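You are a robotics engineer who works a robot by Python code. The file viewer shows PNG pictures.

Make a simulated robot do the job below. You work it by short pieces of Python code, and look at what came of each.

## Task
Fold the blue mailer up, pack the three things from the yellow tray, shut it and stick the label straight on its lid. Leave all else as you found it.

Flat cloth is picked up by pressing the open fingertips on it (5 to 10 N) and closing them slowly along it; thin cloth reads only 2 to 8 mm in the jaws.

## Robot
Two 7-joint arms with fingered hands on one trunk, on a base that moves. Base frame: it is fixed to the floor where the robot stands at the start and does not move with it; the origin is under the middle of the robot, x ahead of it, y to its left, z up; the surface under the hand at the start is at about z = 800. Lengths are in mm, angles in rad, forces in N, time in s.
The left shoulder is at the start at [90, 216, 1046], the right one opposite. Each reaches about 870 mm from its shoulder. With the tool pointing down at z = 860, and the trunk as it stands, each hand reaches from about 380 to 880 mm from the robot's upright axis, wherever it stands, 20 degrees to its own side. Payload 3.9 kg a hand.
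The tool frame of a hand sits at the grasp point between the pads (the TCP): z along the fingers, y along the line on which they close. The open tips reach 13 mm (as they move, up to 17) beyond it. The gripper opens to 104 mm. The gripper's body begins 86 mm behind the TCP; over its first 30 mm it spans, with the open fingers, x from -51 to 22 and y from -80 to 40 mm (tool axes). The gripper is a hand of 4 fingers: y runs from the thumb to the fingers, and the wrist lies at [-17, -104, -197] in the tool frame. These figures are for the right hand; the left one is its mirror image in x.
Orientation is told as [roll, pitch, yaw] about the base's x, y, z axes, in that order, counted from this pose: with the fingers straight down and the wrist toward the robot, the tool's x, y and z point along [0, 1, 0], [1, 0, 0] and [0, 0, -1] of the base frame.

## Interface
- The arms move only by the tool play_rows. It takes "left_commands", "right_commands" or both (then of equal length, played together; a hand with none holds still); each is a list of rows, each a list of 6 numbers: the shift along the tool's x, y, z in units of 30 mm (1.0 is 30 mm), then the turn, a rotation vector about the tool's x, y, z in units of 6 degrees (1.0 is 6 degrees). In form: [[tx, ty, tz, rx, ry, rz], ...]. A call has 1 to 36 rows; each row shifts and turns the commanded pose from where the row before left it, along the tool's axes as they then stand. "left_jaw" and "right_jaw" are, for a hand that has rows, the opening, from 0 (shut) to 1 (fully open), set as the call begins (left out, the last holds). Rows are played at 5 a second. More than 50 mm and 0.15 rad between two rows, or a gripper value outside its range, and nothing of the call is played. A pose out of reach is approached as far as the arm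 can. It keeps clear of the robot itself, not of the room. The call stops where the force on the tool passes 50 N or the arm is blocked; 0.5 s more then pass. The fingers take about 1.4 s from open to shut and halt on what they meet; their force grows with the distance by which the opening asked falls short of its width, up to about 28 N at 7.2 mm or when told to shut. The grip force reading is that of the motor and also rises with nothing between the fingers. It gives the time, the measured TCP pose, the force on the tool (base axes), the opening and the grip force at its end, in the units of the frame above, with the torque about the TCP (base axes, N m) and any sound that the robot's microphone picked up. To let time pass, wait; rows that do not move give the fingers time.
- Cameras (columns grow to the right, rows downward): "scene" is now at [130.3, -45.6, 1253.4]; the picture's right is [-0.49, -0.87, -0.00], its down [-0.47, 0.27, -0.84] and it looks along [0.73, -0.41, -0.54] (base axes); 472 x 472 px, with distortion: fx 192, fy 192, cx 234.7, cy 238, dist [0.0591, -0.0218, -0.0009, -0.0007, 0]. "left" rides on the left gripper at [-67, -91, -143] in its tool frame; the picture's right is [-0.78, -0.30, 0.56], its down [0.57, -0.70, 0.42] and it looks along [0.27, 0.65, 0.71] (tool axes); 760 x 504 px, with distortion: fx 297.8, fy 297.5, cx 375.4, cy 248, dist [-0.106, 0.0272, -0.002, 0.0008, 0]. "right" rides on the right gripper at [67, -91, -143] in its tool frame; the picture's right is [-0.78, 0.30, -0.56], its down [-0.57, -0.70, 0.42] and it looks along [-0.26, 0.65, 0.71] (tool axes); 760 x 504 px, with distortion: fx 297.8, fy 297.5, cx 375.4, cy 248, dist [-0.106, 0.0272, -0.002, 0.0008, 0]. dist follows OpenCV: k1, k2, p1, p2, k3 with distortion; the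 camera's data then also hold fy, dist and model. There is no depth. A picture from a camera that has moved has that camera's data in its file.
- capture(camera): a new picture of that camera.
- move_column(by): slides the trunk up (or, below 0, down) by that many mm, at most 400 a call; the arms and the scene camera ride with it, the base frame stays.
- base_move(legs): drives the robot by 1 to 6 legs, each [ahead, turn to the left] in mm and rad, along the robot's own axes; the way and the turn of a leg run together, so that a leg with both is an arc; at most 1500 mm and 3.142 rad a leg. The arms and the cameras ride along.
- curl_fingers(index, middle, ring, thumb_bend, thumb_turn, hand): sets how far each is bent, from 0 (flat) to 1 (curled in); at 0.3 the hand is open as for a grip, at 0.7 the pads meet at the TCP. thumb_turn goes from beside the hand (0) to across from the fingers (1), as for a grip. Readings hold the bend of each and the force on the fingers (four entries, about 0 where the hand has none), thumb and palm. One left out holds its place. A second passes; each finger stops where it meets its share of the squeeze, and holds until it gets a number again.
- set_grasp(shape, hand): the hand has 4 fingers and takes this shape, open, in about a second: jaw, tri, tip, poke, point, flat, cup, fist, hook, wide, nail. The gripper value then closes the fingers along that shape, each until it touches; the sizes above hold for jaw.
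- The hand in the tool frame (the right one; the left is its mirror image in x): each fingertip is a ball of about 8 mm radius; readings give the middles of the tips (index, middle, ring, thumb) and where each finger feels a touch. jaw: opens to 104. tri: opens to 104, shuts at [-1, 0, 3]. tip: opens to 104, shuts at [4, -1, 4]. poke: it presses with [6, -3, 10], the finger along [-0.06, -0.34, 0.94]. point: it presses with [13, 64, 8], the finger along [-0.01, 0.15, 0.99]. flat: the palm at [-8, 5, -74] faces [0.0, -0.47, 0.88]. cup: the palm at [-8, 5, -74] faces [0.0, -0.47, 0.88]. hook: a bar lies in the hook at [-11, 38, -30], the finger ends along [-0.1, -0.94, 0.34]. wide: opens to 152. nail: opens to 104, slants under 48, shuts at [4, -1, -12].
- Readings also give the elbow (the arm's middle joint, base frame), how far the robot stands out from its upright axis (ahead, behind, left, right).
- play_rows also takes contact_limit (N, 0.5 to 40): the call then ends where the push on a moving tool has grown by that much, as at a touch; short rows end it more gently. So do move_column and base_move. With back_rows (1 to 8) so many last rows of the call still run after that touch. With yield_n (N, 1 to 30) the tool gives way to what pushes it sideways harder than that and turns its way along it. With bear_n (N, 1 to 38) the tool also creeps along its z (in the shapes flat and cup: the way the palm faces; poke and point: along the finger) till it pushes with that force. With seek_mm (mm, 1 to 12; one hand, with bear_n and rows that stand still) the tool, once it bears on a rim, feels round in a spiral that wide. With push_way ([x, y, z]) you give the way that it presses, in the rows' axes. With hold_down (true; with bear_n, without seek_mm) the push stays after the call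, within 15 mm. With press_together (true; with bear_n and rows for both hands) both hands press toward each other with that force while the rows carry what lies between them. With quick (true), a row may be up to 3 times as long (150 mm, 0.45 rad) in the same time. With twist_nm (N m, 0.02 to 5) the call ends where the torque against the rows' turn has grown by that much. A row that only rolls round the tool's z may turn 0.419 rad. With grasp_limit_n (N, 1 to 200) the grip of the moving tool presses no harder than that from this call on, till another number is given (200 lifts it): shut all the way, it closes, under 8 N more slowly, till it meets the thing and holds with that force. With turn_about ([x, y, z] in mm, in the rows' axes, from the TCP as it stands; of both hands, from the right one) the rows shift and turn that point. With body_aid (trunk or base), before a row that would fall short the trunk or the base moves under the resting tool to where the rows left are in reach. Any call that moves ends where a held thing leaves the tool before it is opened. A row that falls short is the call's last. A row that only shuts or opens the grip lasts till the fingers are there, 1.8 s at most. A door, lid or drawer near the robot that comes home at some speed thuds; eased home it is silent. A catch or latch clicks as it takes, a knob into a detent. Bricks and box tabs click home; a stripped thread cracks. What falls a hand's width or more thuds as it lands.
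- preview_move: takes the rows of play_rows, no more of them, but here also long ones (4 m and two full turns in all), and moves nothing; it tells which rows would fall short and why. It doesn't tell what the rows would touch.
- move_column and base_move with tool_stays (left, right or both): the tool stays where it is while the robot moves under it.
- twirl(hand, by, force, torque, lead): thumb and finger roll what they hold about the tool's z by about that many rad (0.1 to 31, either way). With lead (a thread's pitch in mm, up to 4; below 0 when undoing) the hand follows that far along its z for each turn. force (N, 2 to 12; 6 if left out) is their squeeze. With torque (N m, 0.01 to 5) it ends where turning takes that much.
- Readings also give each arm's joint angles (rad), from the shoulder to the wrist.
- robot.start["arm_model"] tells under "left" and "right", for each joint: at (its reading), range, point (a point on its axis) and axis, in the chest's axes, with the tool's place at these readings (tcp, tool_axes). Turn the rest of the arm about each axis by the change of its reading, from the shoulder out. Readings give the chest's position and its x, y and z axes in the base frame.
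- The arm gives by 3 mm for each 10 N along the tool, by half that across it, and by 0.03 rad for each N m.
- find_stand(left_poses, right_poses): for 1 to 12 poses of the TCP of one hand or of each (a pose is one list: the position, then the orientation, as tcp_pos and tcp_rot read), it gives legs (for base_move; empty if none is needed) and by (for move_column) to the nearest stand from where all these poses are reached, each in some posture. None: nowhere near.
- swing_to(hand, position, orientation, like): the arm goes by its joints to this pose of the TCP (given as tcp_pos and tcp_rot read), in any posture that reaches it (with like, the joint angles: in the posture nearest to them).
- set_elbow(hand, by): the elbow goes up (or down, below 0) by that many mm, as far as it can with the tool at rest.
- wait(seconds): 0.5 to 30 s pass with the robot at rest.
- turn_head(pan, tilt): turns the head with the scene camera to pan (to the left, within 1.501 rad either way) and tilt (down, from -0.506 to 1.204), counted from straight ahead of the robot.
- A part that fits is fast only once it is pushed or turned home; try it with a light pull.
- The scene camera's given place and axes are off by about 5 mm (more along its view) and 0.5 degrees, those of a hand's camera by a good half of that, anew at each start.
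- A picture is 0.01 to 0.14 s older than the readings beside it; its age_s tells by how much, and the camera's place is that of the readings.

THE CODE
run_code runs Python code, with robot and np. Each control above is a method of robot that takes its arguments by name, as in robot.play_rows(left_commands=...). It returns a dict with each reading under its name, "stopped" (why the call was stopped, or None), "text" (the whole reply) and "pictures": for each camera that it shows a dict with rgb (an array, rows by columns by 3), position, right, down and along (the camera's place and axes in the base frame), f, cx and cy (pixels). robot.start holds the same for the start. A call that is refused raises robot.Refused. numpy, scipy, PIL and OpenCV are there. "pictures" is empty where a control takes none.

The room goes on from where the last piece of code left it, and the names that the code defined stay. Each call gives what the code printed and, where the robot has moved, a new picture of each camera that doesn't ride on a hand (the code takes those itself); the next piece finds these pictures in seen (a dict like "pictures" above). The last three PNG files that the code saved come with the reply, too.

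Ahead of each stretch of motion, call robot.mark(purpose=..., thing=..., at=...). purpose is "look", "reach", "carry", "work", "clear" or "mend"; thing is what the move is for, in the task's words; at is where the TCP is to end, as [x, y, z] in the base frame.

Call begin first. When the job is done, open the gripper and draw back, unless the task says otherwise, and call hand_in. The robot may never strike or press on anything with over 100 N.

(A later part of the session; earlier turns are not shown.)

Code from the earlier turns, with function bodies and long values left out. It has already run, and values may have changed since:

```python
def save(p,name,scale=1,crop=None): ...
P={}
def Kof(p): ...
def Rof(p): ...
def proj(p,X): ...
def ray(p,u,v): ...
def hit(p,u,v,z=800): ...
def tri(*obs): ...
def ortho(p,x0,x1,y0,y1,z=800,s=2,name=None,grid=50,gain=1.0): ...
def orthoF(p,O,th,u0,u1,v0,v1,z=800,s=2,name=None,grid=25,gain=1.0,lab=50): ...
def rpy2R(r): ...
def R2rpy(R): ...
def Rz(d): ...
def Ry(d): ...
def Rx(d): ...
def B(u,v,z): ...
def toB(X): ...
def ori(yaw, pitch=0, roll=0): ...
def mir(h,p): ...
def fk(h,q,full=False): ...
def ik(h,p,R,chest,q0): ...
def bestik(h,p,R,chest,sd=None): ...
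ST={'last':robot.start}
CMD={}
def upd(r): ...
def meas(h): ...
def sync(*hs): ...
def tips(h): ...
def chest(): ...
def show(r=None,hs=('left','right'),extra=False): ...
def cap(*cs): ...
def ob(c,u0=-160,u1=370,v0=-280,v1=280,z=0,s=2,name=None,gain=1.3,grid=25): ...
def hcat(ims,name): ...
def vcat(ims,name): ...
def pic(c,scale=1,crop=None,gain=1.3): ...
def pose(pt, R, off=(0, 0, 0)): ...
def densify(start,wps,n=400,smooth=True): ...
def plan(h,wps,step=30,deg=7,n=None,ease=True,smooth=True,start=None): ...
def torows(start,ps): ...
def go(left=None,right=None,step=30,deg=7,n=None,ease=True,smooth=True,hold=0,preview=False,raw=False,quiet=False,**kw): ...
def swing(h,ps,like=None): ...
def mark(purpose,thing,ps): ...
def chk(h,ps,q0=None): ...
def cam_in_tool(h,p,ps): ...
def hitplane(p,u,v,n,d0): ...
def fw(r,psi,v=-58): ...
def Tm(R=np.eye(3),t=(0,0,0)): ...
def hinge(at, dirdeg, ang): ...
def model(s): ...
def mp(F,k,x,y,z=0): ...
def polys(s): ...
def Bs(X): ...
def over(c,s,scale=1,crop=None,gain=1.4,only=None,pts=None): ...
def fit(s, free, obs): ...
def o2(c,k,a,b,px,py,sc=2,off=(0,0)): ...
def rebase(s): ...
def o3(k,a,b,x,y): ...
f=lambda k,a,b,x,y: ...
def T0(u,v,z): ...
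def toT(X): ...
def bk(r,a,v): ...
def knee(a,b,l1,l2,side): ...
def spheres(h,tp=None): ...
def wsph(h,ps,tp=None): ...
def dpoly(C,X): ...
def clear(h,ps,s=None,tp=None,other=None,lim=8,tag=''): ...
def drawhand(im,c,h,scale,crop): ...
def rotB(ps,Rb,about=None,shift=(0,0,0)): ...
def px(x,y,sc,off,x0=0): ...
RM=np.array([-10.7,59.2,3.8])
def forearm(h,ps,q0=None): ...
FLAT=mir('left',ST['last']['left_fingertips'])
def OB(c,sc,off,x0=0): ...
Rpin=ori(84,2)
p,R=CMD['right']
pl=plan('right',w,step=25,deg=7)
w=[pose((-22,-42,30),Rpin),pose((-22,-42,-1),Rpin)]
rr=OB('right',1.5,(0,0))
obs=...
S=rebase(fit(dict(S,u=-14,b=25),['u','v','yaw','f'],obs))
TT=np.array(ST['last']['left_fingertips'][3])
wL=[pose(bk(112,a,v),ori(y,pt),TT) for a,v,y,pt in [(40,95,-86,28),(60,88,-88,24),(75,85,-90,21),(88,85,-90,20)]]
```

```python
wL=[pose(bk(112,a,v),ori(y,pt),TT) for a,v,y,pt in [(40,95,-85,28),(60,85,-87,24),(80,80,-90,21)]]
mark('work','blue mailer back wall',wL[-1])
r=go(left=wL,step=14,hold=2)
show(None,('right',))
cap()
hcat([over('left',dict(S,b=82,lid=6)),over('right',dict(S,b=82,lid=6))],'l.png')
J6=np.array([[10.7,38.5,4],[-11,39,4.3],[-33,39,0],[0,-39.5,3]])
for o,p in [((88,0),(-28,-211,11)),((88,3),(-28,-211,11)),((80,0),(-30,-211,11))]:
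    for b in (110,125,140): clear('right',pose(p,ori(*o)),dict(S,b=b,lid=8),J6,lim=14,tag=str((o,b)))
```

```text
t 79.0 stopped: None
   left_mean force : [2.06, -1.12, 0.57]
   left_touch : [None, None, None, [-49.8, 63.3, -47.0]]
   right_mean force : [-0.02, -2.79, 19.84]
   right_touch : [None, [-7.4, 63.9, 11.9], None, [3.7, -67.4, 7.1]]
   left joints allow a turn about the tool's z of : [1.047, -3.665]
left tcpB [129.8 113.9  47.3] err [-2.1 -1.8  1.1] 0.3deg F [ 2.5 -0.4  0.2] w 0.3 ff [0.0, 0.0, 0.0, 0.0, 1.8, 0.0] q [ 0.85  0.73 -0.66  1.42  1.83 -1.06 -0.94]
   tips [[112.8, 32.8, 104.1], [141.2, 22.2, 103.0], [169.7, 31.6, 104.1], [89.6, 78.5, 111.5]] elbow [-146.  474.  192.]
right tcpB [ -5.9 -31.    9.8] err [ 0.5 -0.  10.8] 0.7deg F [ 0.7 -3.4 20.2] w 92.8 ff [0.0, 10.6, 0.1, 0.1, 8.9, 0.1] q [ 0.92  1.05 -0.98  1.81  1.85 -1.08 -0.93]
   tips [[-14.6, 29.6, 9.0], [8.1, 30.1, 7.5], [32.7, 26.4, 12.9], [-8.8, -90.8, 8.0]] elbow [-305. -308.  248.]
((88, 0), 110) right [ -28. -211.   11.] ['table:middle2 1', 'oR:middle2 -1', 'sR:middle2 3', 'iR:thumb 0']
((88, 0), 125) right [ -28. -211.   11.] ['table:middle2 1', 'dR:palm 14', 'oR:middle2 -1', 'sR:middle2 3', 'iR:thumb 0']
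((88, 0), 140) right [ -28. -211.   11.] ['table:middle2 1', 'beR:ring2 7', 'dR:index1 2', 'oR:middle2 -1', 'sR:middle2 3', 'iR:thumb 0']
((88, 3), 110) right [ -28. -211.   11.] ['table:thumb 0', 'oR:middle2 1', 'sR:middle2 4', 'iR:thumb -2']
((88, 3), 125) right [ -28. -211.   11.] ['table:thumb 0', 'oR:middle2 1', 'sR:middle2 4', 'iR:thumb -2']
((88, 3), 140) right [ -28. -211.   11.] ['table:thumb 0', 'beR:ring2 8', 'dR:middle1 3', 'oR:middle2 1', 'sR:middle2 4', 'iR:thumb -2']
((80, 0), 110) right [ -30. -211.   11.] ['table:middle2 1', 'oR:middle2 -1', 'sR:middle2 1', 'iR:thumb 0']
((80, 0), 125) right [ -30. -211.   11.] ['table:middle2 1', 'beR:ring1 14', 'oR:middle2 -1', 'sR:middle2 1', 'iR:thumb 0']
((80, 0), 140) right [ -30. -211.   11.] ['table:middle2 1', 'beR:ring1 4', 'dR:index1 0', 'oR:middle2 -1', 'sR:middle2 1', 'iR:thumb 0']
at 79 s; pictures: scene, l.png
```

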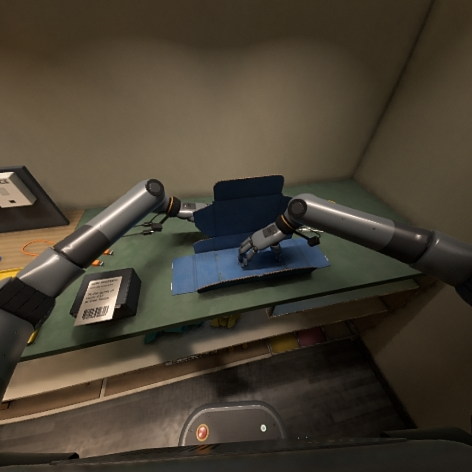

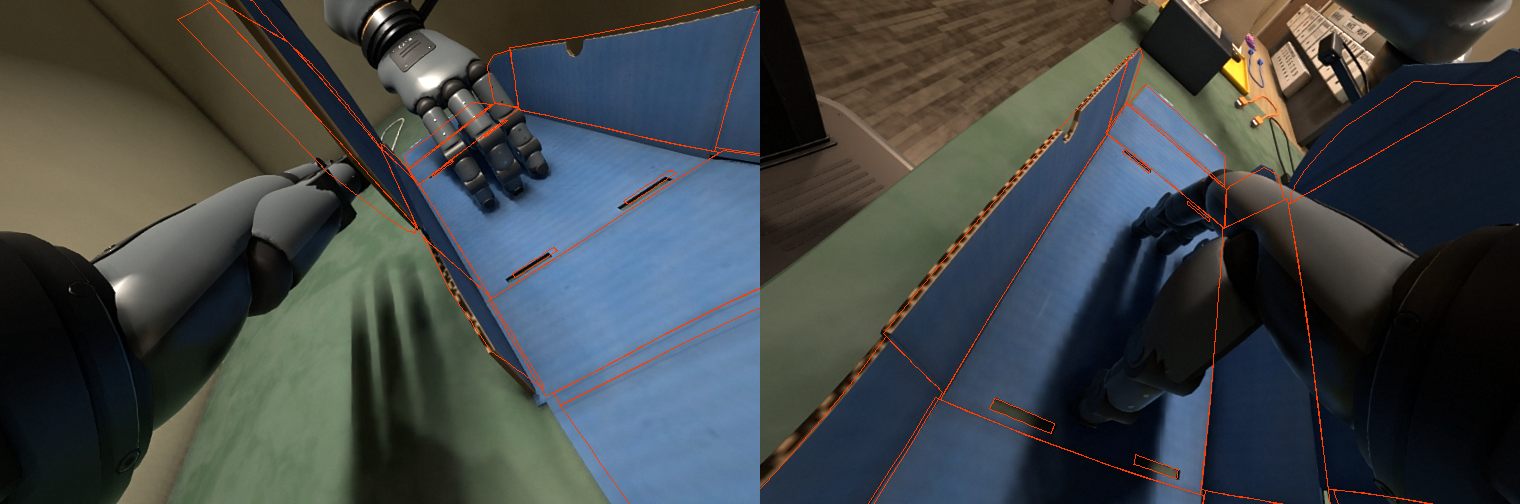

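```python
wL=[pose(bk(108,58,76),ori(-88,24),TT),pose(bk(106,36,72),ori(-87,26),TT)]
forearm('left',wL[-1])
mark('work','blue mailer back wall',wL[-1])
r=go(left=wL,step=20,quiet=True)
Rp2=ori(89,1.5)
w=[pose((-8,-34,32),Rpin),pose((-30,-200,34),Rp2),pose((-30,-212,22),Rp2)]
mark('reach','blue mailer (hold its right wing down)',pose((-30,-212,11),Rp2))
r=go(right=w,right_jaw=0.6,step=25,quiet=True)
mark('work','blue mailer (hold its right wing down)',pose((-30,-212,11),Rp2))
r=go(right=[pose((-30,-212,-2),Rp2)],step=6,hold=1)
show(None,('left',))
cap()
hcat([over('left',dict(S,b=40,lid=0)),over('right',dict(S,b=40,lid=0))],'l.png')
LT=mir('left',ST['last']['left_fingertips'])
wL=[pose(bk(rr_,a,v),ori(y,pt),TT) for rr_,a,v,y,pt in [(106,60,68,-88,23),(104,85,65,-90,20),(102,110,65,-90,19),(100,124,65,-90,19),(100,135,65,-90,19)]]
for ps,a in zip(wL,(63,88,113,127,138)):
    clear('left',ps,dict(S,b=a,lid=6),LT,other=(meas('right'),None),lim=10);forearm('left',ps)
```

```text
forearm ik err 0 disp 38 wrist [204. 285. 126.]
   forearm now err 0 disp 45 wrist [204. 285. 126.]
t 86.8 stopped: None
   left_touch : [None, None, None, [-52.6, 61.6, -48.7]]
   right_touch : [[14.6, 41.6, 12.0], [-9.2, 37.9, 12.8], None, [5.1, -46.5, 11.9]]
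   right joints allow a turn about the tool's z of : [1.047, -2.094]
right tcpB [ -30.  -210.5   14.2] err [ 0.   1.5 16.2] 1.3deg F [-3.2 -0.7 25.9] w 63.6 ff [3.9, 3.5, 0.0, 0.1, 18.6, 0.0] q [ 0.79  1.27 -0.84  1.6   2.07 -1.31 -1.37]
   tips [[-39.6, -172.4, 10.9], [-18.8, -171.7, 10.3], [3.4, -172.4, 14.3], [-32.3, -251.6, 11.3]] elbow [-357. -340.  273.]
left tcpB [194.1 103.   -3.4] err [-2.5 -1.   1.2] 0.5deg F [ 0.6  0.1 -0.2] w 0.3 ff [0.0, 0.1, 0.1, 0.0, 0.5, 0.0] q [ 0.99  0.48 -0.61  0.84  1.9  -1.1  -1.29]
   tips [[180.7, 26.3, 60.0], [209.6, 17.0, 59.9], [237.6, 27.9, 60.2], [153.8, 70.9, 63.1]] elbow [-120.  393.  194.]
 left [164. 103.  27.] ['lid:thumb -4']
   forearm ik err 0 disp 46 wrist [175. 276. 167.]
   forearm now err 0 disp 64 wrist [175. 276. 167.]
 left [122. 102.  40.] ['lid:thumb -4', 'dL:thumb 8']
   forearm ik err 0 disp 51 wrist [138. 267. 189.]
   forearm now err 0 disp 74 wrist [138. 267. 189.]
 left [ 78. 103.  33.] ['b:thenar 8', 'lid:thumb -4', 'dL:thenar 3']
   forearm ik err 0 disp 44 wrist [ 94. 266. 185.]
   forearm now err 0 disp 72 wrist [ 94. 266. 185.]
 left [ 57. 103.  20.] ['b:thenar 2', 'lid:thumb -4', 'beL:thenar 5', 'dL:thenar -3']
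   forearm ik err 0 disp 36 wrist [ 73. 266. 172.]
   forearm now err 0 disp 66 wrist [ 73. 266. 172.]
 left [ 42. 103.   8.] ['b:thenar -1', 'lid:thenar -7', 'beL:thenar 3', 'dL:thenar -7']
   forearm ik err 0 disp 28 wrist [ 59. 266. 160.]
   forearm now err 0 disp 59 wrist [ 59. 266. 160.]
at 87 s; pictures: scene, l.png
```

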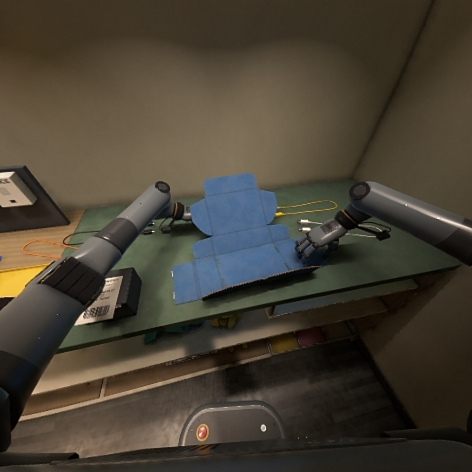

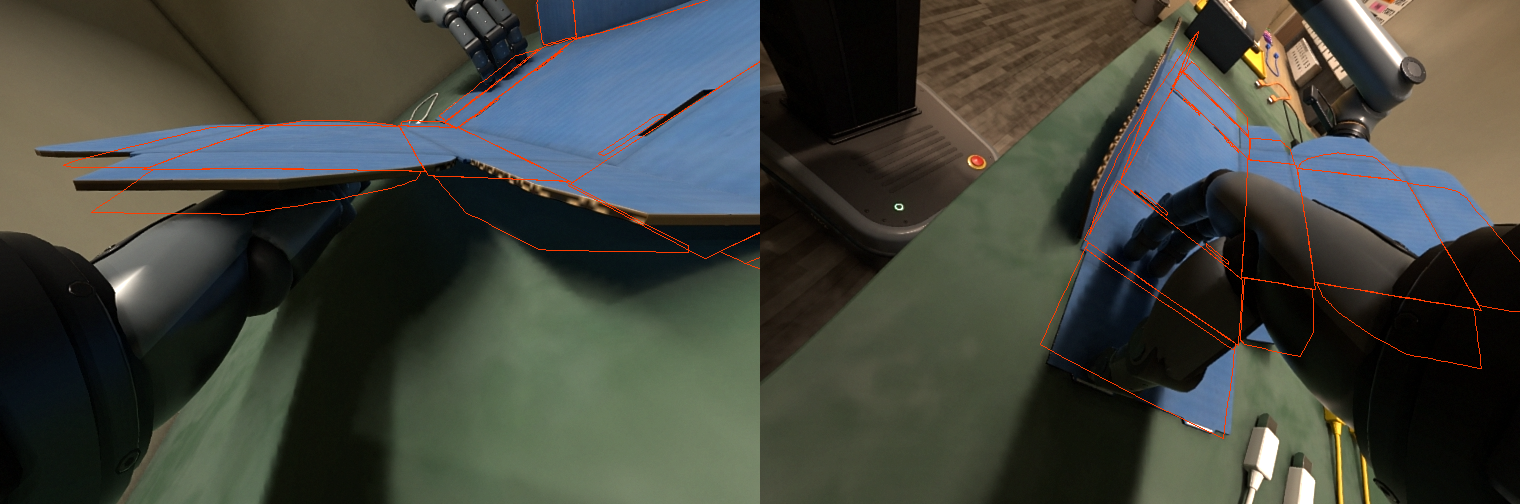

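```python
wL=[pose(bk(rr_,a,v),ori(y,pt),TT) for rr_,a,v,y,pt in [(108,50,66,-88,24),(104,80,62,-90,20),(102,110,62,-90,18)]]
mark('work','blue mailer back wall',wL[-1])
r=go(left=wL,step=16,hold=1)
show(None,('right',))
cap()
hcat([over('left',dict(S,b=113,lid=6)),over('right',dict(S,b=113,lid=6))],'l.png')
```

```text
t 89.8 stopped: None
   left_touch : [None, None, None, [-49.3, 57.4, -38.2]]
   right_touch : [None, [-7.6, 39.4, 12.7], None, [2.7, -45.8, 11.6]]
   left joints allow a turn about the tool's z of : [2.443, -3.316]
left tcpB [ 76.3 101.7  35.7] err [-1.4  0.6  1.9] 0.4deg F [1.9 0.1 1. ] w 0.3 ff [0.1, 0.1, 0.0, 0.0, 2.0, 0.1] q [ 0.79  0.82 -0.74  1.68  1.73 -0.95 -0.76]
   tips [[58.7, 17.8, 88.1], [87.0, 7.1, 86.5], [115.6, 16.3, 88.2], [35.5, 63.2, 96.0]] elbow [-160.  497.  188.]
right tcpB [ -30.1 -211.4   13.1] err [-0.1  0.6 15.1] 1.4deg F [-4.6 -1.2 26.6] w 62.7 ff [0.0, 9.9, 0.0, 0.1, 16.0, 0.1] q [ 0.82  1.29 -0.87  1.61  2.09 -1.3  -1.38]
   tips [[-39.7, -173.3, 9.8], [-18.8, -172.6, 9.2], [3.3, -173.3, 13.3], [-30.0, -251.7, 10.2]] elbow [-362. -343.  277.]
at 90 s; pictures: scene, l.png
```

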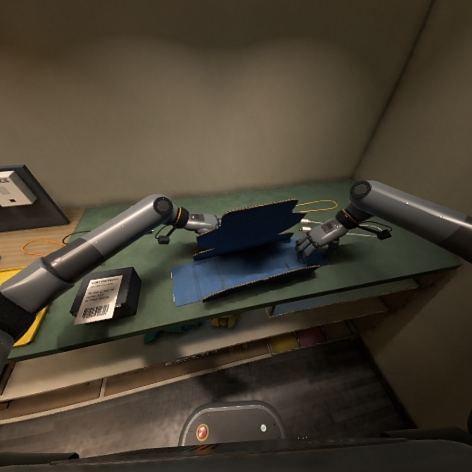

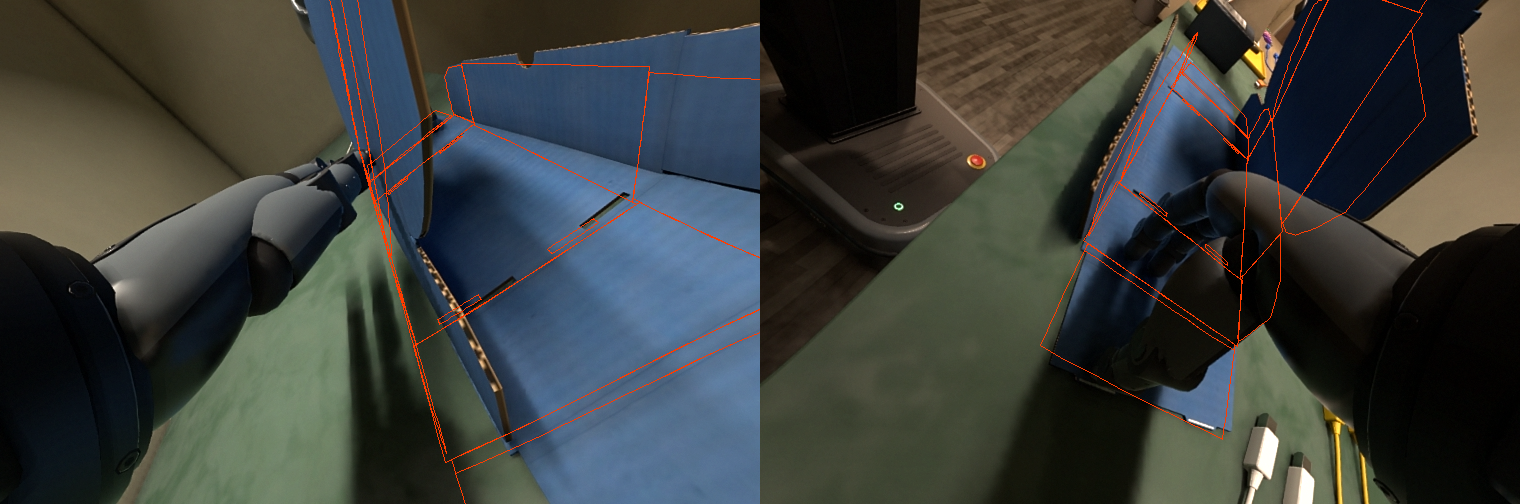

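```python
l=OB('left',1,(0,0));rr=OB('right',1,(0,0),760)
obs=[l('base',-54,106.5,627,194),l('base',-24,106.5,583,226),l('base',24,106.5,514,278),l('f',67.5,-110.5,690,32),l('base',-73.5,110.5,663,172),l('lid',0,102,419,237),l('oL',68.5,-75.5,513,456),
rr('iR',66.5,-69,1048,365),rr('iR',66.5,69,1232,430),rr('dR',59,65,1476,137),rr('dR',59,118,1464,34)]
S5=fit(dict(S,b=105,lid=5,yaw=5),['u','v','yaw','b','lid','f'],obs)
hcat([over('left',S5),over('right',S5)],'l.png')
```

```text
{'u': -19.1, 'v': 5.0, 'yaw': 3.4, 'b': 105.3, 'lid': 6.1, 'f': 79.9} res [  11.7    0.5    9.6    2.3    7.1    1.6   -0.1   -0.2   14.3    1.9   -6.5   -0.1   -0.6    2.1  -13.4  -25.4  -12.1   -7.7 -114.5   68.5    0.1   81.9]
at 90 s; pictures: l.png
```

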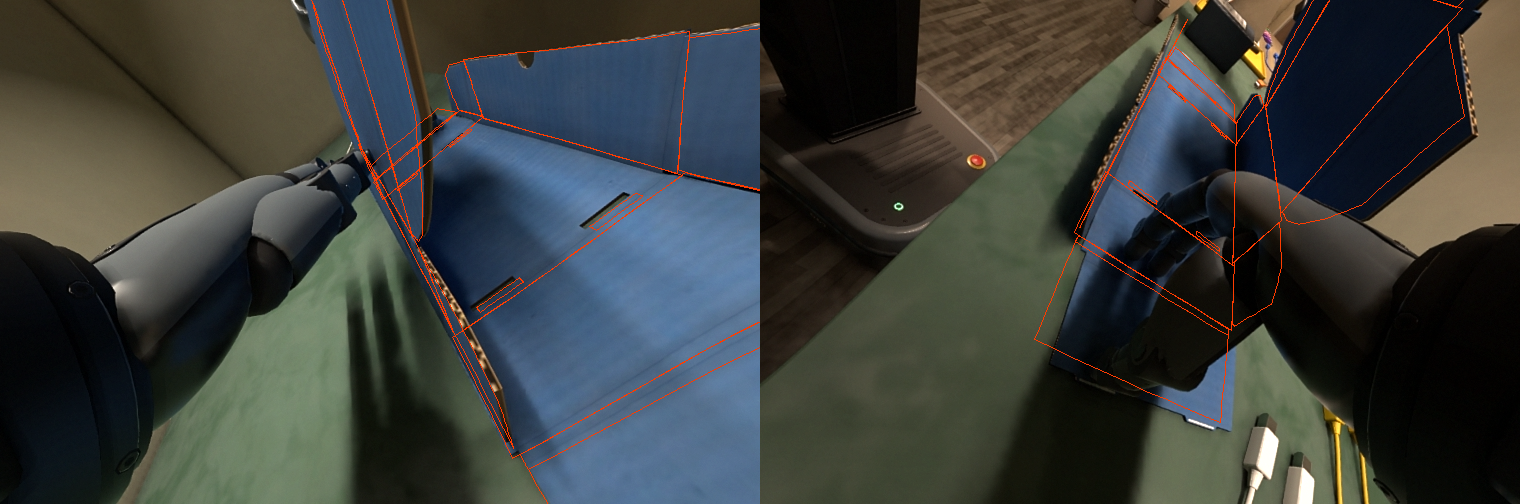

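```python
obs[-2]=rr('dR',59,118,1476,137);obs[-1]=rr('dR',0,137.5,1462,34)
S5=fit(S5,['u','v','yaw','b','lid','f'],obs)
S6=fit(S5,['u','v','yaw','b','lid','f','rx','ry','z'],obs)
```

```text
{'u': -13.9, 'v': 1.4, 'yaw': 5.0, 'b': 109.6, 'lid': -0.6, 'f': 72.5} res [ 0.2 -0.7  0.7  0.8  1.3  0.4 -2.1 -4.4  0.2  0.9 -1.6 -4.  -2.1 -2.5  3.5 -4.9 -0.3 -0.1  1.6 -2.2 -3.2  5.5]
{'u': -14.1, 'v': 0.8, 'yaw': 5.1, 'b': 108.7, 'lid': 0.1, 'f': 72.3, 'rx': -0.2, 'ry': -0.5, 'z': -0.9} res [ 0.3  0.5  1.1  1.5  2.   0.3 -0.6 -1.4  0.   2.5 -1.4 -3.7 -0.9 -3.8  2.7 -3.4  0.3  0.7  2.3 -2.8 -3.4  5. ]
at 90 s; pictures: none, as the robot has not moved
```

```python
S=rebase(S5)
wL=[pose(bk(rr_,a,v),ori(y,pt),TT) for rr_,a,v,y,pt in [(100,120,60,-93,17),(98,138,58,-93,16)]]
clear('right',meas('right'),dict(S,b=142),lim=10);forearm('left',wL[-1])
mark('work','blue mailer back wall',wL[-1])
r=go(left=wL,step=12,hold=3)
show(None,('right',))
cap()
hcat([over('left',dict(S,b=141)),over('right',dict(S,b=141))],'l.png')
```

```text
frame {'O': array([ 535.8, -328.1,  803. ]), 'th': -9.2}
 right [ -35. -211.   13.] ['table:middle2 4', 'dR:middle1 2', 'oR:middle2 1', 'sR:middle2 4', 'iR:thumb 2']
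   forearm ik err 0 disp 38 wrist [ 67. 251. 165.]
   forearm now err 0 disp 55 wrist [ 67. 251. 165.]
t 92.5 stopped: None
   left_mean force : [5.11, 1.98, 6.26]
   left_touch : [None, None, None, [-47.6, 58.7, -39.5]]
   right_mean force : [-3.83, -0.35, 25.86]
   right_touch : [None, [-8.3, 38.6, 13.0], None, [4.0, -45.5, 11.9]]
   left joints allow a turn about the tool's z of : [2.793, -2.443]
left tcpB [40.9 97.2 10. ] err [-0.9  0.1  5.1] 1.0deg F [5.6 2.7 6. ] w 0.3 ff [0.0, 0.0, 0.0, 0.1, 7.9, 0.1] q [ 0.66  0.9  -0.8   1.92  1.58 -0.83 -0.58]
   tips [[19.8, 13.3, 61.0], [47.6, 1.2, 58.9], [76.6, 9.0, 60.4], [-0.4, 59.6, 71.2]] elbow [-128.  542.  180.]
right tcpB [ -34.8 -209.6   12.8] err [-0.2  1.6 14.8] 1.5deg F [-2.6 -0.3 25.5] w 62.1 ff [0.1, 11.3, 0.0, 0.1, 16.2, 0.0] q [ 0.82  1.29 -0.87  1.61  2.09 -1.3  -1.38]
   tips [[-41.1, -170.8, 9.4], [-20.3, -171.9, 8.9], [1.7, -174.5, 13.1], [-39.0, -249.3, 10.4]] elbow [-376. -312.  277.]
at 93 s; pictures: scene, l.png
```

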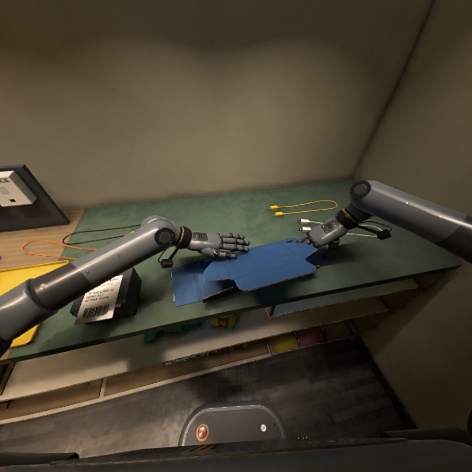

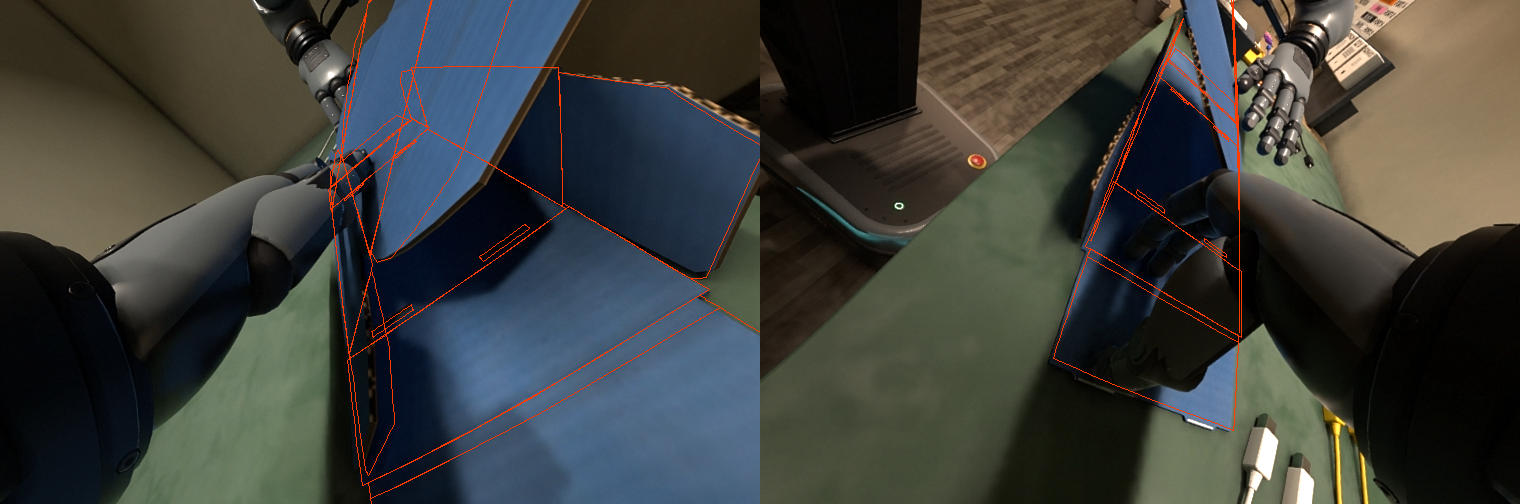

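```python
wL=[pose(bk(100,110,62),ori(-92,16),TT),pose(bk(102,80,75),ori(-90,14),TT),pose(bk(104,56,130),ori(-88,8),TT),pose((135,245,115),ori(-84,-5),TT)]
for ps,a in zip(wL,(112,84,68,68)): clear('left',ps,dict(S,b=a),LT,lim=10);forearm('left',ps)
mark('clear','blue mailer back wall',wL[-1])
r=go(left=wL,step=22)
r=upd(robot.curl_fingers(index=0.0,middle=0.9,ring=0.9,thumb_bend=0.9,thumb_turn=1.0,hand='left'));show(r,('left',),True)
cap()
hcat([over('left',dict(S,b=68)),over('right',dict(S,b=68))],'l.png')
```

```text
left [ 80. 102.  33.] ['b:thenar 8', 'lid:thumb -8', 'dL:thenar 1']
   forearm ik err 0 disp 53 wrist [102. 256. 193.]
   forearm now err 0 disp 67 wrist [102. 256. 193.]
 left [130. 118.  41.] ['lid:thumb -7', 'dL:thumb 3']
   forearm ik err 0 disp 65 wrist [147. 267. 207.]
   forearm now err 0 disp 70 wrist [147. 267. 207.]
 left [169. 181.  32.] ['dL:thumb 8']
   forearm ik err 0 disp 84 wrist [181. 312. 212.]
   forearm now err 0 disp 71 wrist [181. 312. 212.]
 left [167. 309.  73.] []
   forearm ik err 0 disp 159 wrist [175. 397. 278.]
   forearm now err 0 disp 91 wrist [175. 397. 278.]
t 97.0 stopped: None
   right_touch : [[15.2, 42.7, 13.0], [-7.4, 37.8, 12.5], None, [4.4, -46.0, 12.3]]
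   left joints allow a turn about the tool's z of : [2.443, -3.316]
left tcpB [168.4 306.7  73.6] err [ 0.9 -2.3  0.5] 0.7deg F [ 0.5 -0.6 -0.4] w 0.3 ff [0.0, 0.1, 0.0, 0.1, 0.0, 0.0] q [ 0.84  1.16 -0.7   1.63  1.73 -1.26 -0.7 ]
   tips [[160.6, 207.7, 88.7], [189.7, 201.3, 83.2], [217.3, 211.9, 88.6], [132.9, 243.2, 114.7]] elbow [-120.  578.  261.]
t 98.3 stopped: None
   left_mean force : [0.1, 0.35, -0.05]
   right_mean force : [-2.53, -1.42, 25.94]
   right_touch : [None, [-8.1, 37.7, 12.1], None, [3.3, -44.5, 12.3]]
left tcpB [168.4 306.7  73.7] err [ 0.9 -2.3  0.6] 0.7deg F [0.1 1.1 0.5] w 60.4 ff [0.0, 0.0, 0.1, 0.0, 0.0, 0.1] q [ 0.84  1.16 -0.7   1.64  1.73 -1.26 -0.7 ]
   tips [[160.6, 207.7, 88.8], [183.8, 252.7, 58.0], [207.3, 261.1, 65.4], [121.7, 271.5, 103.6]] elbow [-120.  578.  261.]
    fingers [0.0, 0.3, 0.37, 0.93, 0.36] [[-17.2, 95.9, -24.3], [10.1, 56.4, 10.5], [34.3, 49.6, 3.8], [-49.8, 27.6, -32.8]]
at 98 s; pictures: scene, l.png
```

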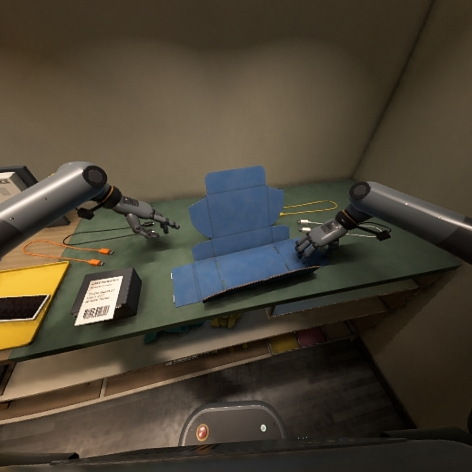

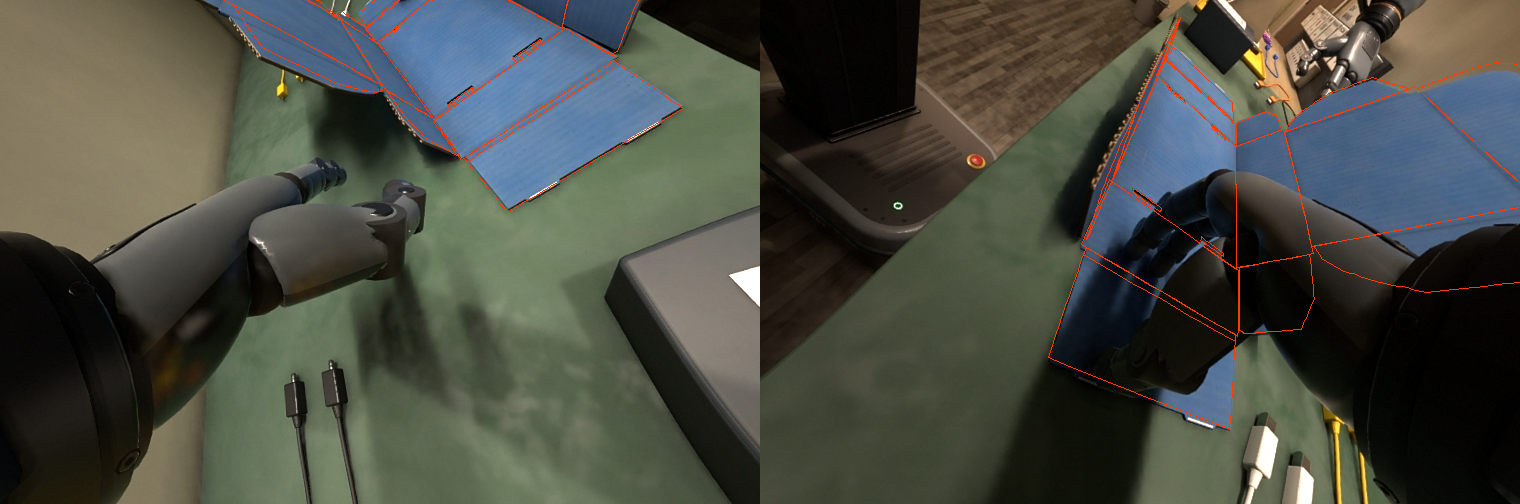

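```python
Rpin=ori(86,2)
w=[pose((-33,-208,34),Rp2),pose((-10,-70,34),Rpin),pose((-8,-55,22),Rpin)]
mark('reach','blue mailer (hold its floor down)',pose((-8,-55,10),Rpin))
r=go(right=w,right_jaw=1.0,step=25,quiet=True)
mark('work','blue mailer (hold its floor down)',pose((-8,-55,10),Rpin))
r=go(right=[pose((-8,-55,-1),Rpin)],step=6,hold=1)
show(None,('left',),True)
cap()
S['b']=68
hcat([over('left',S),over('right',S)],'l.png')
```

```text
t 102.7 stopped: None
   right_touch : [None, [-9.2, 63.4, 11.7], None, [3.6, -67.9, 7.1]]
   right joints allow a turn about the tool's z of : [3.316, -2.443]
right tcpB [ -9.3 -55.3   9.7] err [-1.3 -0.3 10.7] 0.7deg F [-2.9 -2.2 24.2] w 94.0 ff [0.0, 13.6, 0.1, 0.0, 9.9, 0.0] q [ 0.9   1.09 -0.95  1.81  1.92 -1.14 -1.05]
   tips [[-16.9, 4.2, 8.3], [6.2, 4.1, 8.3], [30.5, 1.3, 11.5], [-14.0, -116.4, 7.9]] elbow [-325. -289.  250.]
left tcpB [168.1 304.5  72.6] err [ 0.6 -4.5 -0.5] 0.8deg F [-0.5  0.3  0.6] w 56.0 ff [0.1, 0.1, 0.0, 0.0, 0.1, 0.0] q [ 0.84  1.17 -0.7   1.64  1.73 -1.26 -0.7 ]
   tips [[160.0, 205.5, 87.7], [178.4, 314.8, 110.9], [195.0, 319.4, 115.9], [162.9, 276.9, 89.4]] elbow [-118.  577.  262.]
    fingers [0.0, 0.89, 0.9, 0.95, 1.0] [[-17.2, 95.9, -24.3], [11.4, -12.9, -37.2], [28.4, -16.4, -41.8], [-7.7, 25.3, -19.3]]
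at 103 s; pictures: scene, l.png
```

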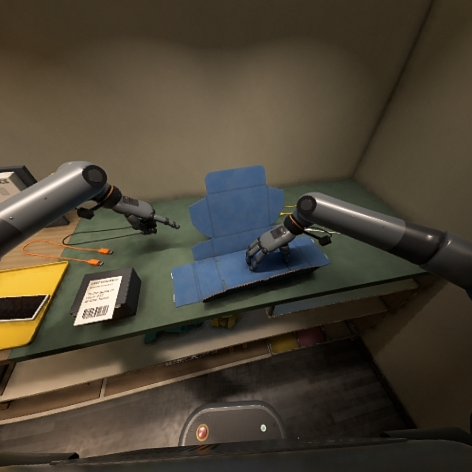

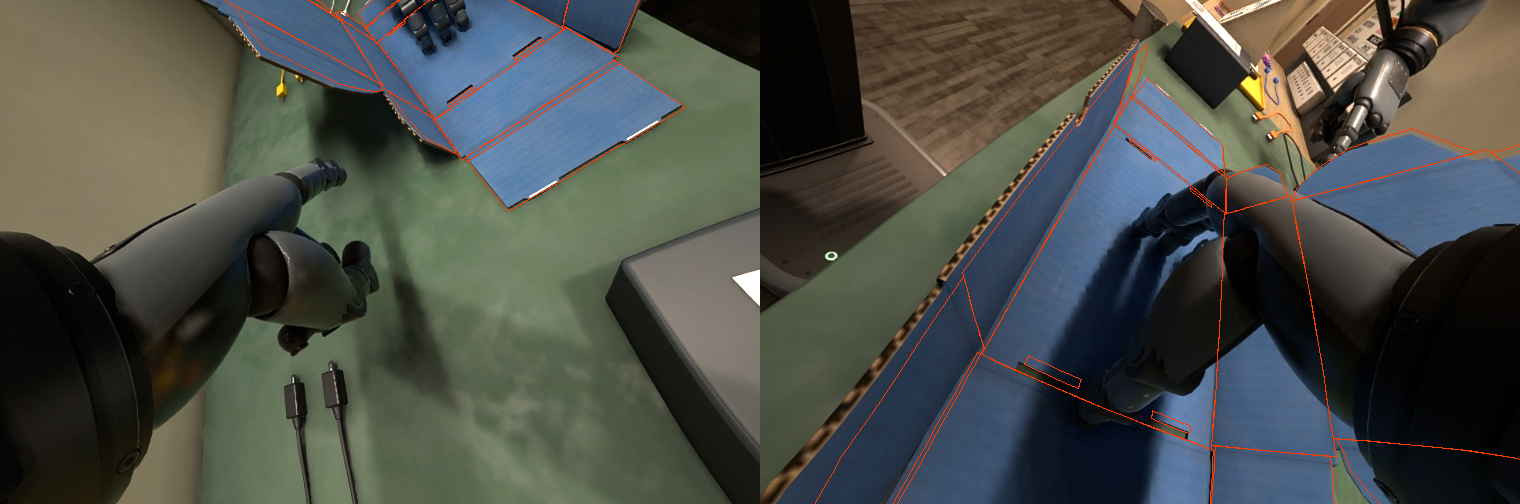

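```python
PT=mir('left',ST['last']['left_fingertips']); IT=np.array(ST['last']['left_fingertips'][0])
def earpt(s,k,a,x=52,h=28,off=11):
    F,Pn=model(dict(s,**{k:a})); sg=np.sign(Pn[k][0][1]); return mp(F,k,x,sg*h,-off)
for nm,seq in [('beL',[(-8,-88,-20),(25,-85,-20),(60,-78,-20),(95,-70,-20),(125,-62,-20),(155,-55,-20)]),('feL',[(-8,-80,-20),(25,-80,-20),(60,-82,-20),(95,-88,-20),(125,-95,-20),(155,-100,-20)])]:
    W=[]
    for a,y,pt in seq:
        ps=pose(earpt(S,nm,a),ori(y,pt),IT);W.append(ps)
        clear('left',ps,dict(S,**{nm:max(a,0)}),PT,other=(meas('right'),None),lim=10,tag=f'{nm}{a} {earpt(S,nm,a).round()}')
    chk('left',[W[0],W[-1]])
```

```text
beL-8 [101. 160.  19.] left [115. 259.  29.] ['beL:index2 -5']
beL25 [ 73. 162.  30.] left [ 81. 262.  40.] ['beL:index2 -7']
beL60 [ 47. 146.  41.] left [ 44. 246.  51.] ['beL:index2 -1']
beL95 [ 35. 117.  46.] left [ 18. 215.  56.] ['beL:index2 0']
beL125 [39. 90. 44.] left [  8. 185.  54.] ['beL:index2 1']
beL155 [54. 68. 38.] left [ 12. 159.  48.] ['beL:index2 1']
left [114.6 259.4  29.1] err 0.0 [ 1.11  1.16 -1.17  1.8   1.62 -1.18 -0.45] elbow [-99. 554. 301.] wrist [130. 291. 250.]
left [ 12.  158.5  47.9] err 0.0 [ 1.23  1.1  -1.32  2.16  1.27 -1.17  0.65] elbow [-84. 531. 314.] wrist [  8. 193. 268.]
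feL-8 [-99. 160.  21.] left [-99. 260.  31.] ['feL:index2 -5']
feL25 [-70. 162.  30.] left [-71. 262.  40.] ['feL:index2 -6']
feL60 [-44. 146.  39.] left [-41. 246.  49.] ['feL:index2 -1']
feL95 [-32. 117.  43.] left [-18. 216.  53.] ['feL:index2 1']
feL125 [-35.  90.  41.] left [-10. 186.  51.] ['feL:index2 1']
feL155 [-51.  68.  36.] left [-17. 162.  46.] ['feL:index2 1']
left [-99.4 260.4  31.2] err 7.4 [ 0.09  0.5  -0.37  2.49  0.77 -1.99 -0.21] elbow [-271.  511.   54.] wrist [-79. 290. 249.]
left [-17.4 162.   46.3] err 0.1 [ 0.94  0.97 -0.97  2.15  1.39 -1.39 -0.2 ] elbow [-95. 527. 241.] wrist [  4. 190. 267.]
at 103 s; pictures: none, as the robot has not moved
```

```python
seq=[(-25,-88,-16,34),(20,-85,-18,30),(60,-78,-20,28),(95,-70,-20,28),(125,-63,-20,28),(152,-57,-20,28)]
W=[pose(earpt(S,'beL',a,54,h),ori(y,pt),IT) for a,y,pt,h in seq]
pre=pose((125,178,45),ori(-87,-14),IT)
clear('left',pre,S,PT);clear('left',W[0],S,PT)
mark('reach','blue mailer back left ear',W[0])
r=go(left=[pre,W[0]],step=22,quiet=True)
mark('work','blue mailer back left ear',W[-1])
r=go(left=W[1:],step=14,hold=2)
cap()
St=dict(S,beL=140,b=60)
hcat([over('left',St),over('scene',St,4,(160,190,350,316))],'l.png')
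```

```text
left [137. 278.  45.] []
 left [130. 254.  22.] []
t 109.8 stopped: None
   left_mean force : [-0.04, 0.26, 0.3]
   left_touch : [[-13.2, 109.4, -30.7], None, None, None]
   right_mean force : [-3.78, -2.64, 22.93]
   right_touch : [None, [-8.8, 62.7, 12.1], None, [3.7, -67.0, 8.5]]
   left joints allow a turn about the tool's z of : [3.316, -2.793]
left tcpB [ 12.9 158.3  50.6] err [ 0.6 -1.6  1.5] 0.7deg F [ 0.6 -0.2  0.3] w 60.7 ff [0.4, 0.0, 0.0, 0.0, 0.0, 0.0] q [ 0.94  0.97 -0.99  2.14  1.17 -1.4   0.53]
   tips [[54.6, 61.9, 43.6], [22.7, 163.7, 90.0], [36.1, 174.2, 95.6], [22.6, 128.5, 60.0]] elbow [-92. 529. 241.]
at 110 s; pictures: scene, l.png
```

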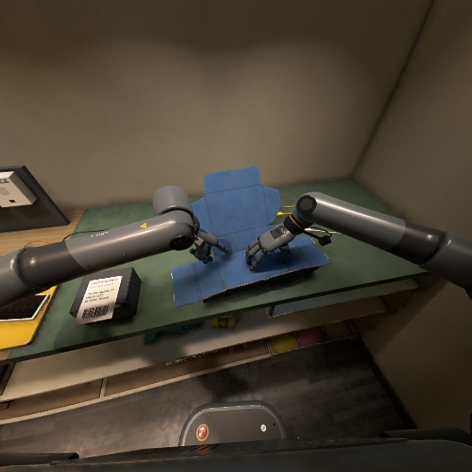

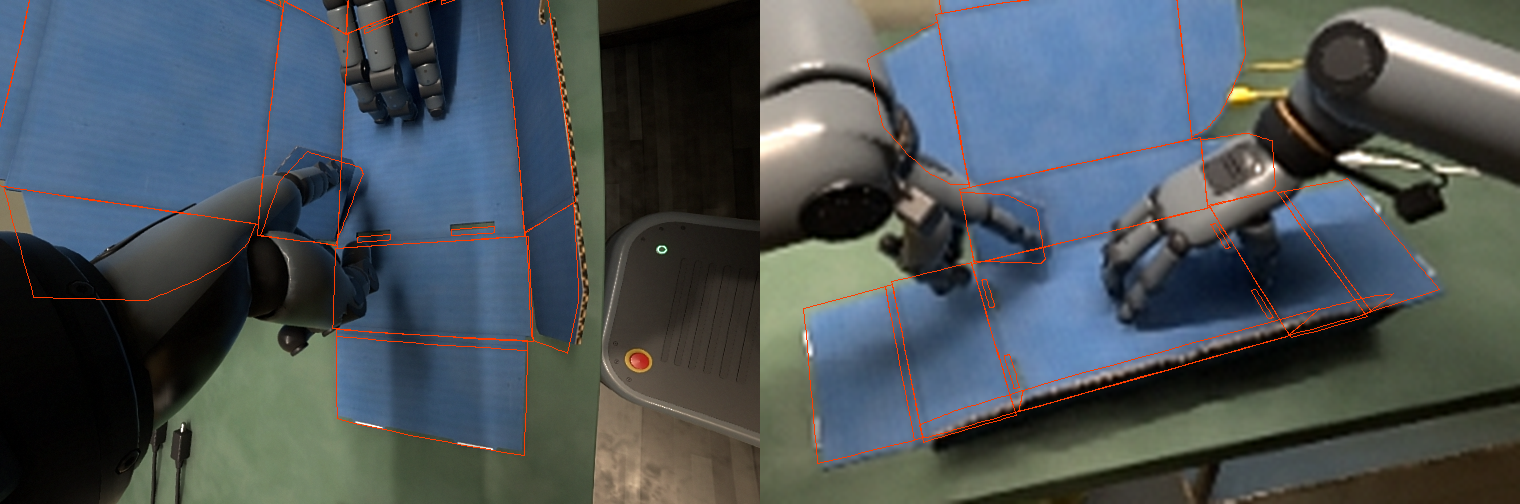

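```python
Sb=dict(S,b=60)
W=[pose(earpt(Sb,'beL',a,54,28),ori(-55,-20),IT) for a in (165,180)]
clear('left',W[-1],dict(Sb,beL=178),PT,other=(meas('right'),None))
mark('work','blue mailer back left ear',W[-1])
r=go(left=W,step=12,hold=1)
cap('left');A=over('left',dict(Sb,beL=175),1.5,(200,60,520,360))
W=[pose(earpt(S,'beL',125,56,32,13),ori(-62,-20),IT),pose(earpt(S,'beL',85,62,36,16),ori(-68,-18),IT),pose((5,150,62),ori(-76,-12),IT),pose((-40,200,70),ori(-80,-8),IT)]
mark('clear','blue mailer back left ear',W[-1])
r=go(left=W,step=22)
cap()
hcat([A,over('left',dict(S,beL=88)),over('right',dict(S,beL=88),1,(200,0,600,350))],'l.png')
```

```text
left [ 36. 147.  40.] ['b:index2 3', 'beL:index2 -1']
t 111.8 stopped: None
   left_touch : [[-13.0, 109.0, -29.0], None, None, None]
   right_touch : [None, [-8.9, 62.5, 11.9], None, [4.1, -67.2, 7.4]]
   left joints allow a turn about the tool's z of : [2.269, -2.967]
left tcpB [ 35.1 144.9  41. ] err [-0.5 -2.1  1.3] 0.5deg F [-0.7 -0.3  0.8] w 60.4 ff [0.3, 0.0, 0.0, 0.0, 0.0, 0.0] q [ 0.97  0.91 -1.01  2.03  1.15 -1.39  0.53]
   tips [[79.8, 50.2, 33.3], [44.9, 150.7, 80.4], [57.9, 161.7, 85.9], [46.0, 115.4, 50.3]] elbow [-83. 510. 233.]
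t 114.7 stopped: None
   right_touch : [None, [-9.3, 63.2, 12.1], None, [4.0, -67.0, 8.1]]
   left joints allow a turn about the tool's z of : [3.316, 0.0]
left tcpB [-40.9 300.9  59.5] err [-0.8  1.1  0.2] 0.8deg F [0.1 0.2 0.4] w 56.2 ff [0.0, 0.1, 0.0, 0.0, 0.0, 0.0] q [ 0.48  1.73 -0.63  2.51  1.63 -0.84 -0.2 ]
   tips [[-40.8, 201.2, 68.5], [-31.1, 309.9, 98.3], [-14.9, 315.5, 103.5], [-43.8, 272.1, 74.7]] elbow [-225.  659.  354.]
at 115 s; pictures: scene, l.png
```

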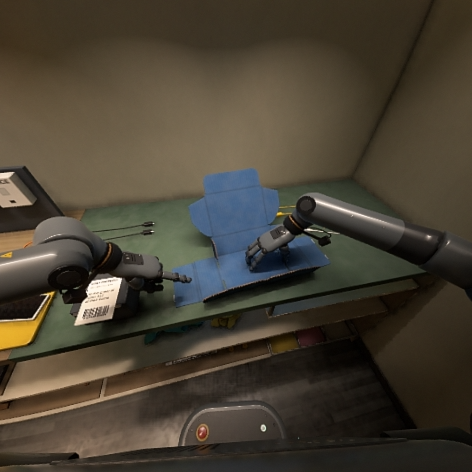

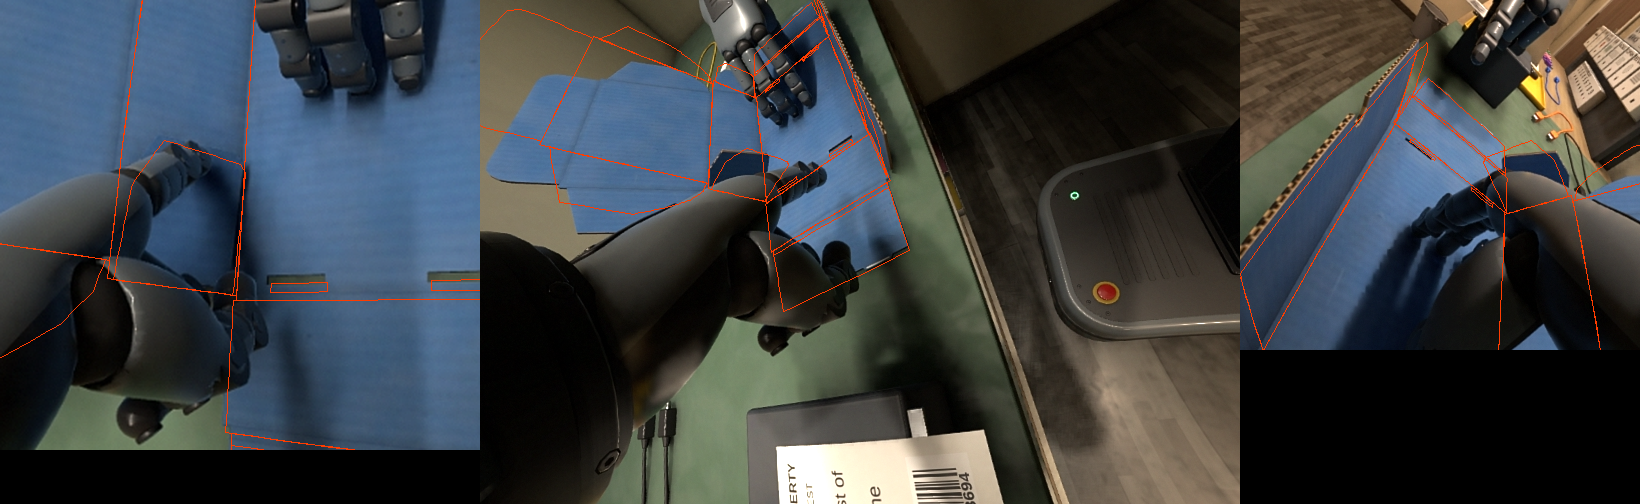

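```python
pic('left',3,(0,0,450,330),1.5).save('l.png')
```

```text
at 115 s; pictures: l.png
```

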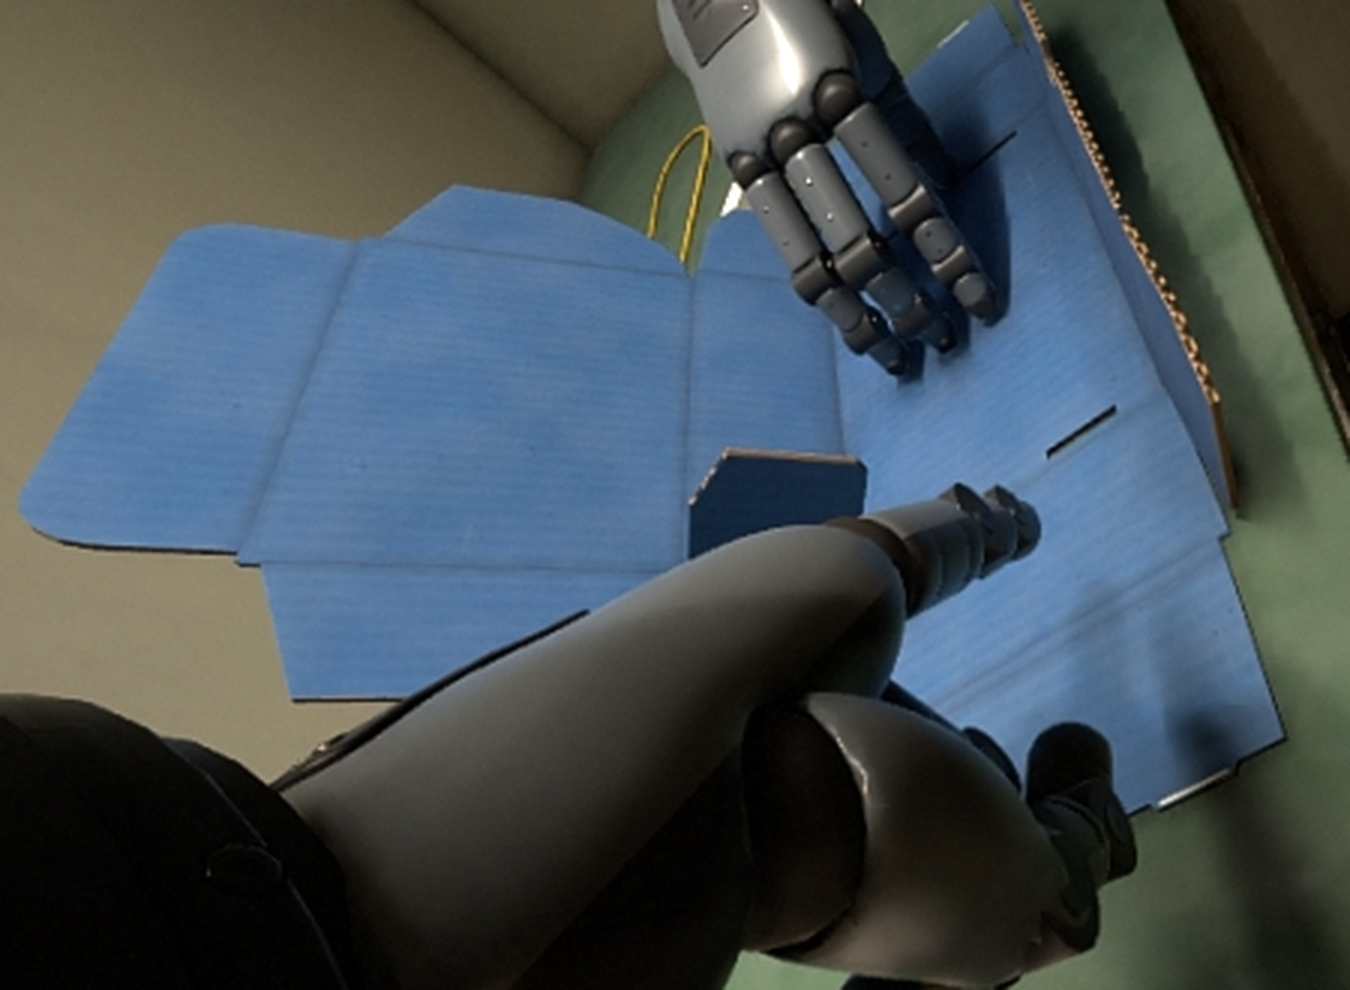

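```python
l=OB('left',3,(0,0))
obs=[l('base',-54,106.5,1115,408),l('base',-24,106.5,1047,456),l('base',-54,-106.5,1016,133),l('iL',66.5,69,1285,738),l('oL',68.5,75.5,1229,534),
l('lid',143.5,102,238,563),l('dL',59,-118,291,698),l('dR',59,118,454,184),l('lid',0,-102,690,276),l('beL',70,-50,726,450),l('beL',70,-6.5,856,456),l('feL',70,50,1216,404)]
S7=fit(dict(S,beL=90,b=58),['u','v','yaw','b','lid','beL','f'],obs)
```

```text
{'u': -0.8, 'v': -4.9, 'yaw': -0.1, 'b': 50.7, 'lid': 1.3, 'beL': 91.5, 'f': 64.9} res [-0.3  1.3  0.3  0.4 -0.1  1.2 -0.2 -0.3 -0.6 -1.1  1.5 -1.1 -0.3  0.7 -0.1 -0.3  1.9  1.7 -0.  -0.6  0.9  0.5  0.   0. ]
at 115 s; pictures: none, as the robot has not moved
```

```python
Pold=dict(P);cap()
S=rebase(S7)
hcat([over('left',S,1.5,(0,0,450,330)),over('right',S,1,(0,0,760,504))],'l.png')
print(np.abs(P['left']['rgb'].astype(float)-Pold['left']['rgb'])[60:230,0:200].mean())
```

```text
frame {'O': array([ 534.2, -332.8,  803. ]), 'th': -9.299999999999999}
6.295009803921569
at 117 s; pictures: l.png
```

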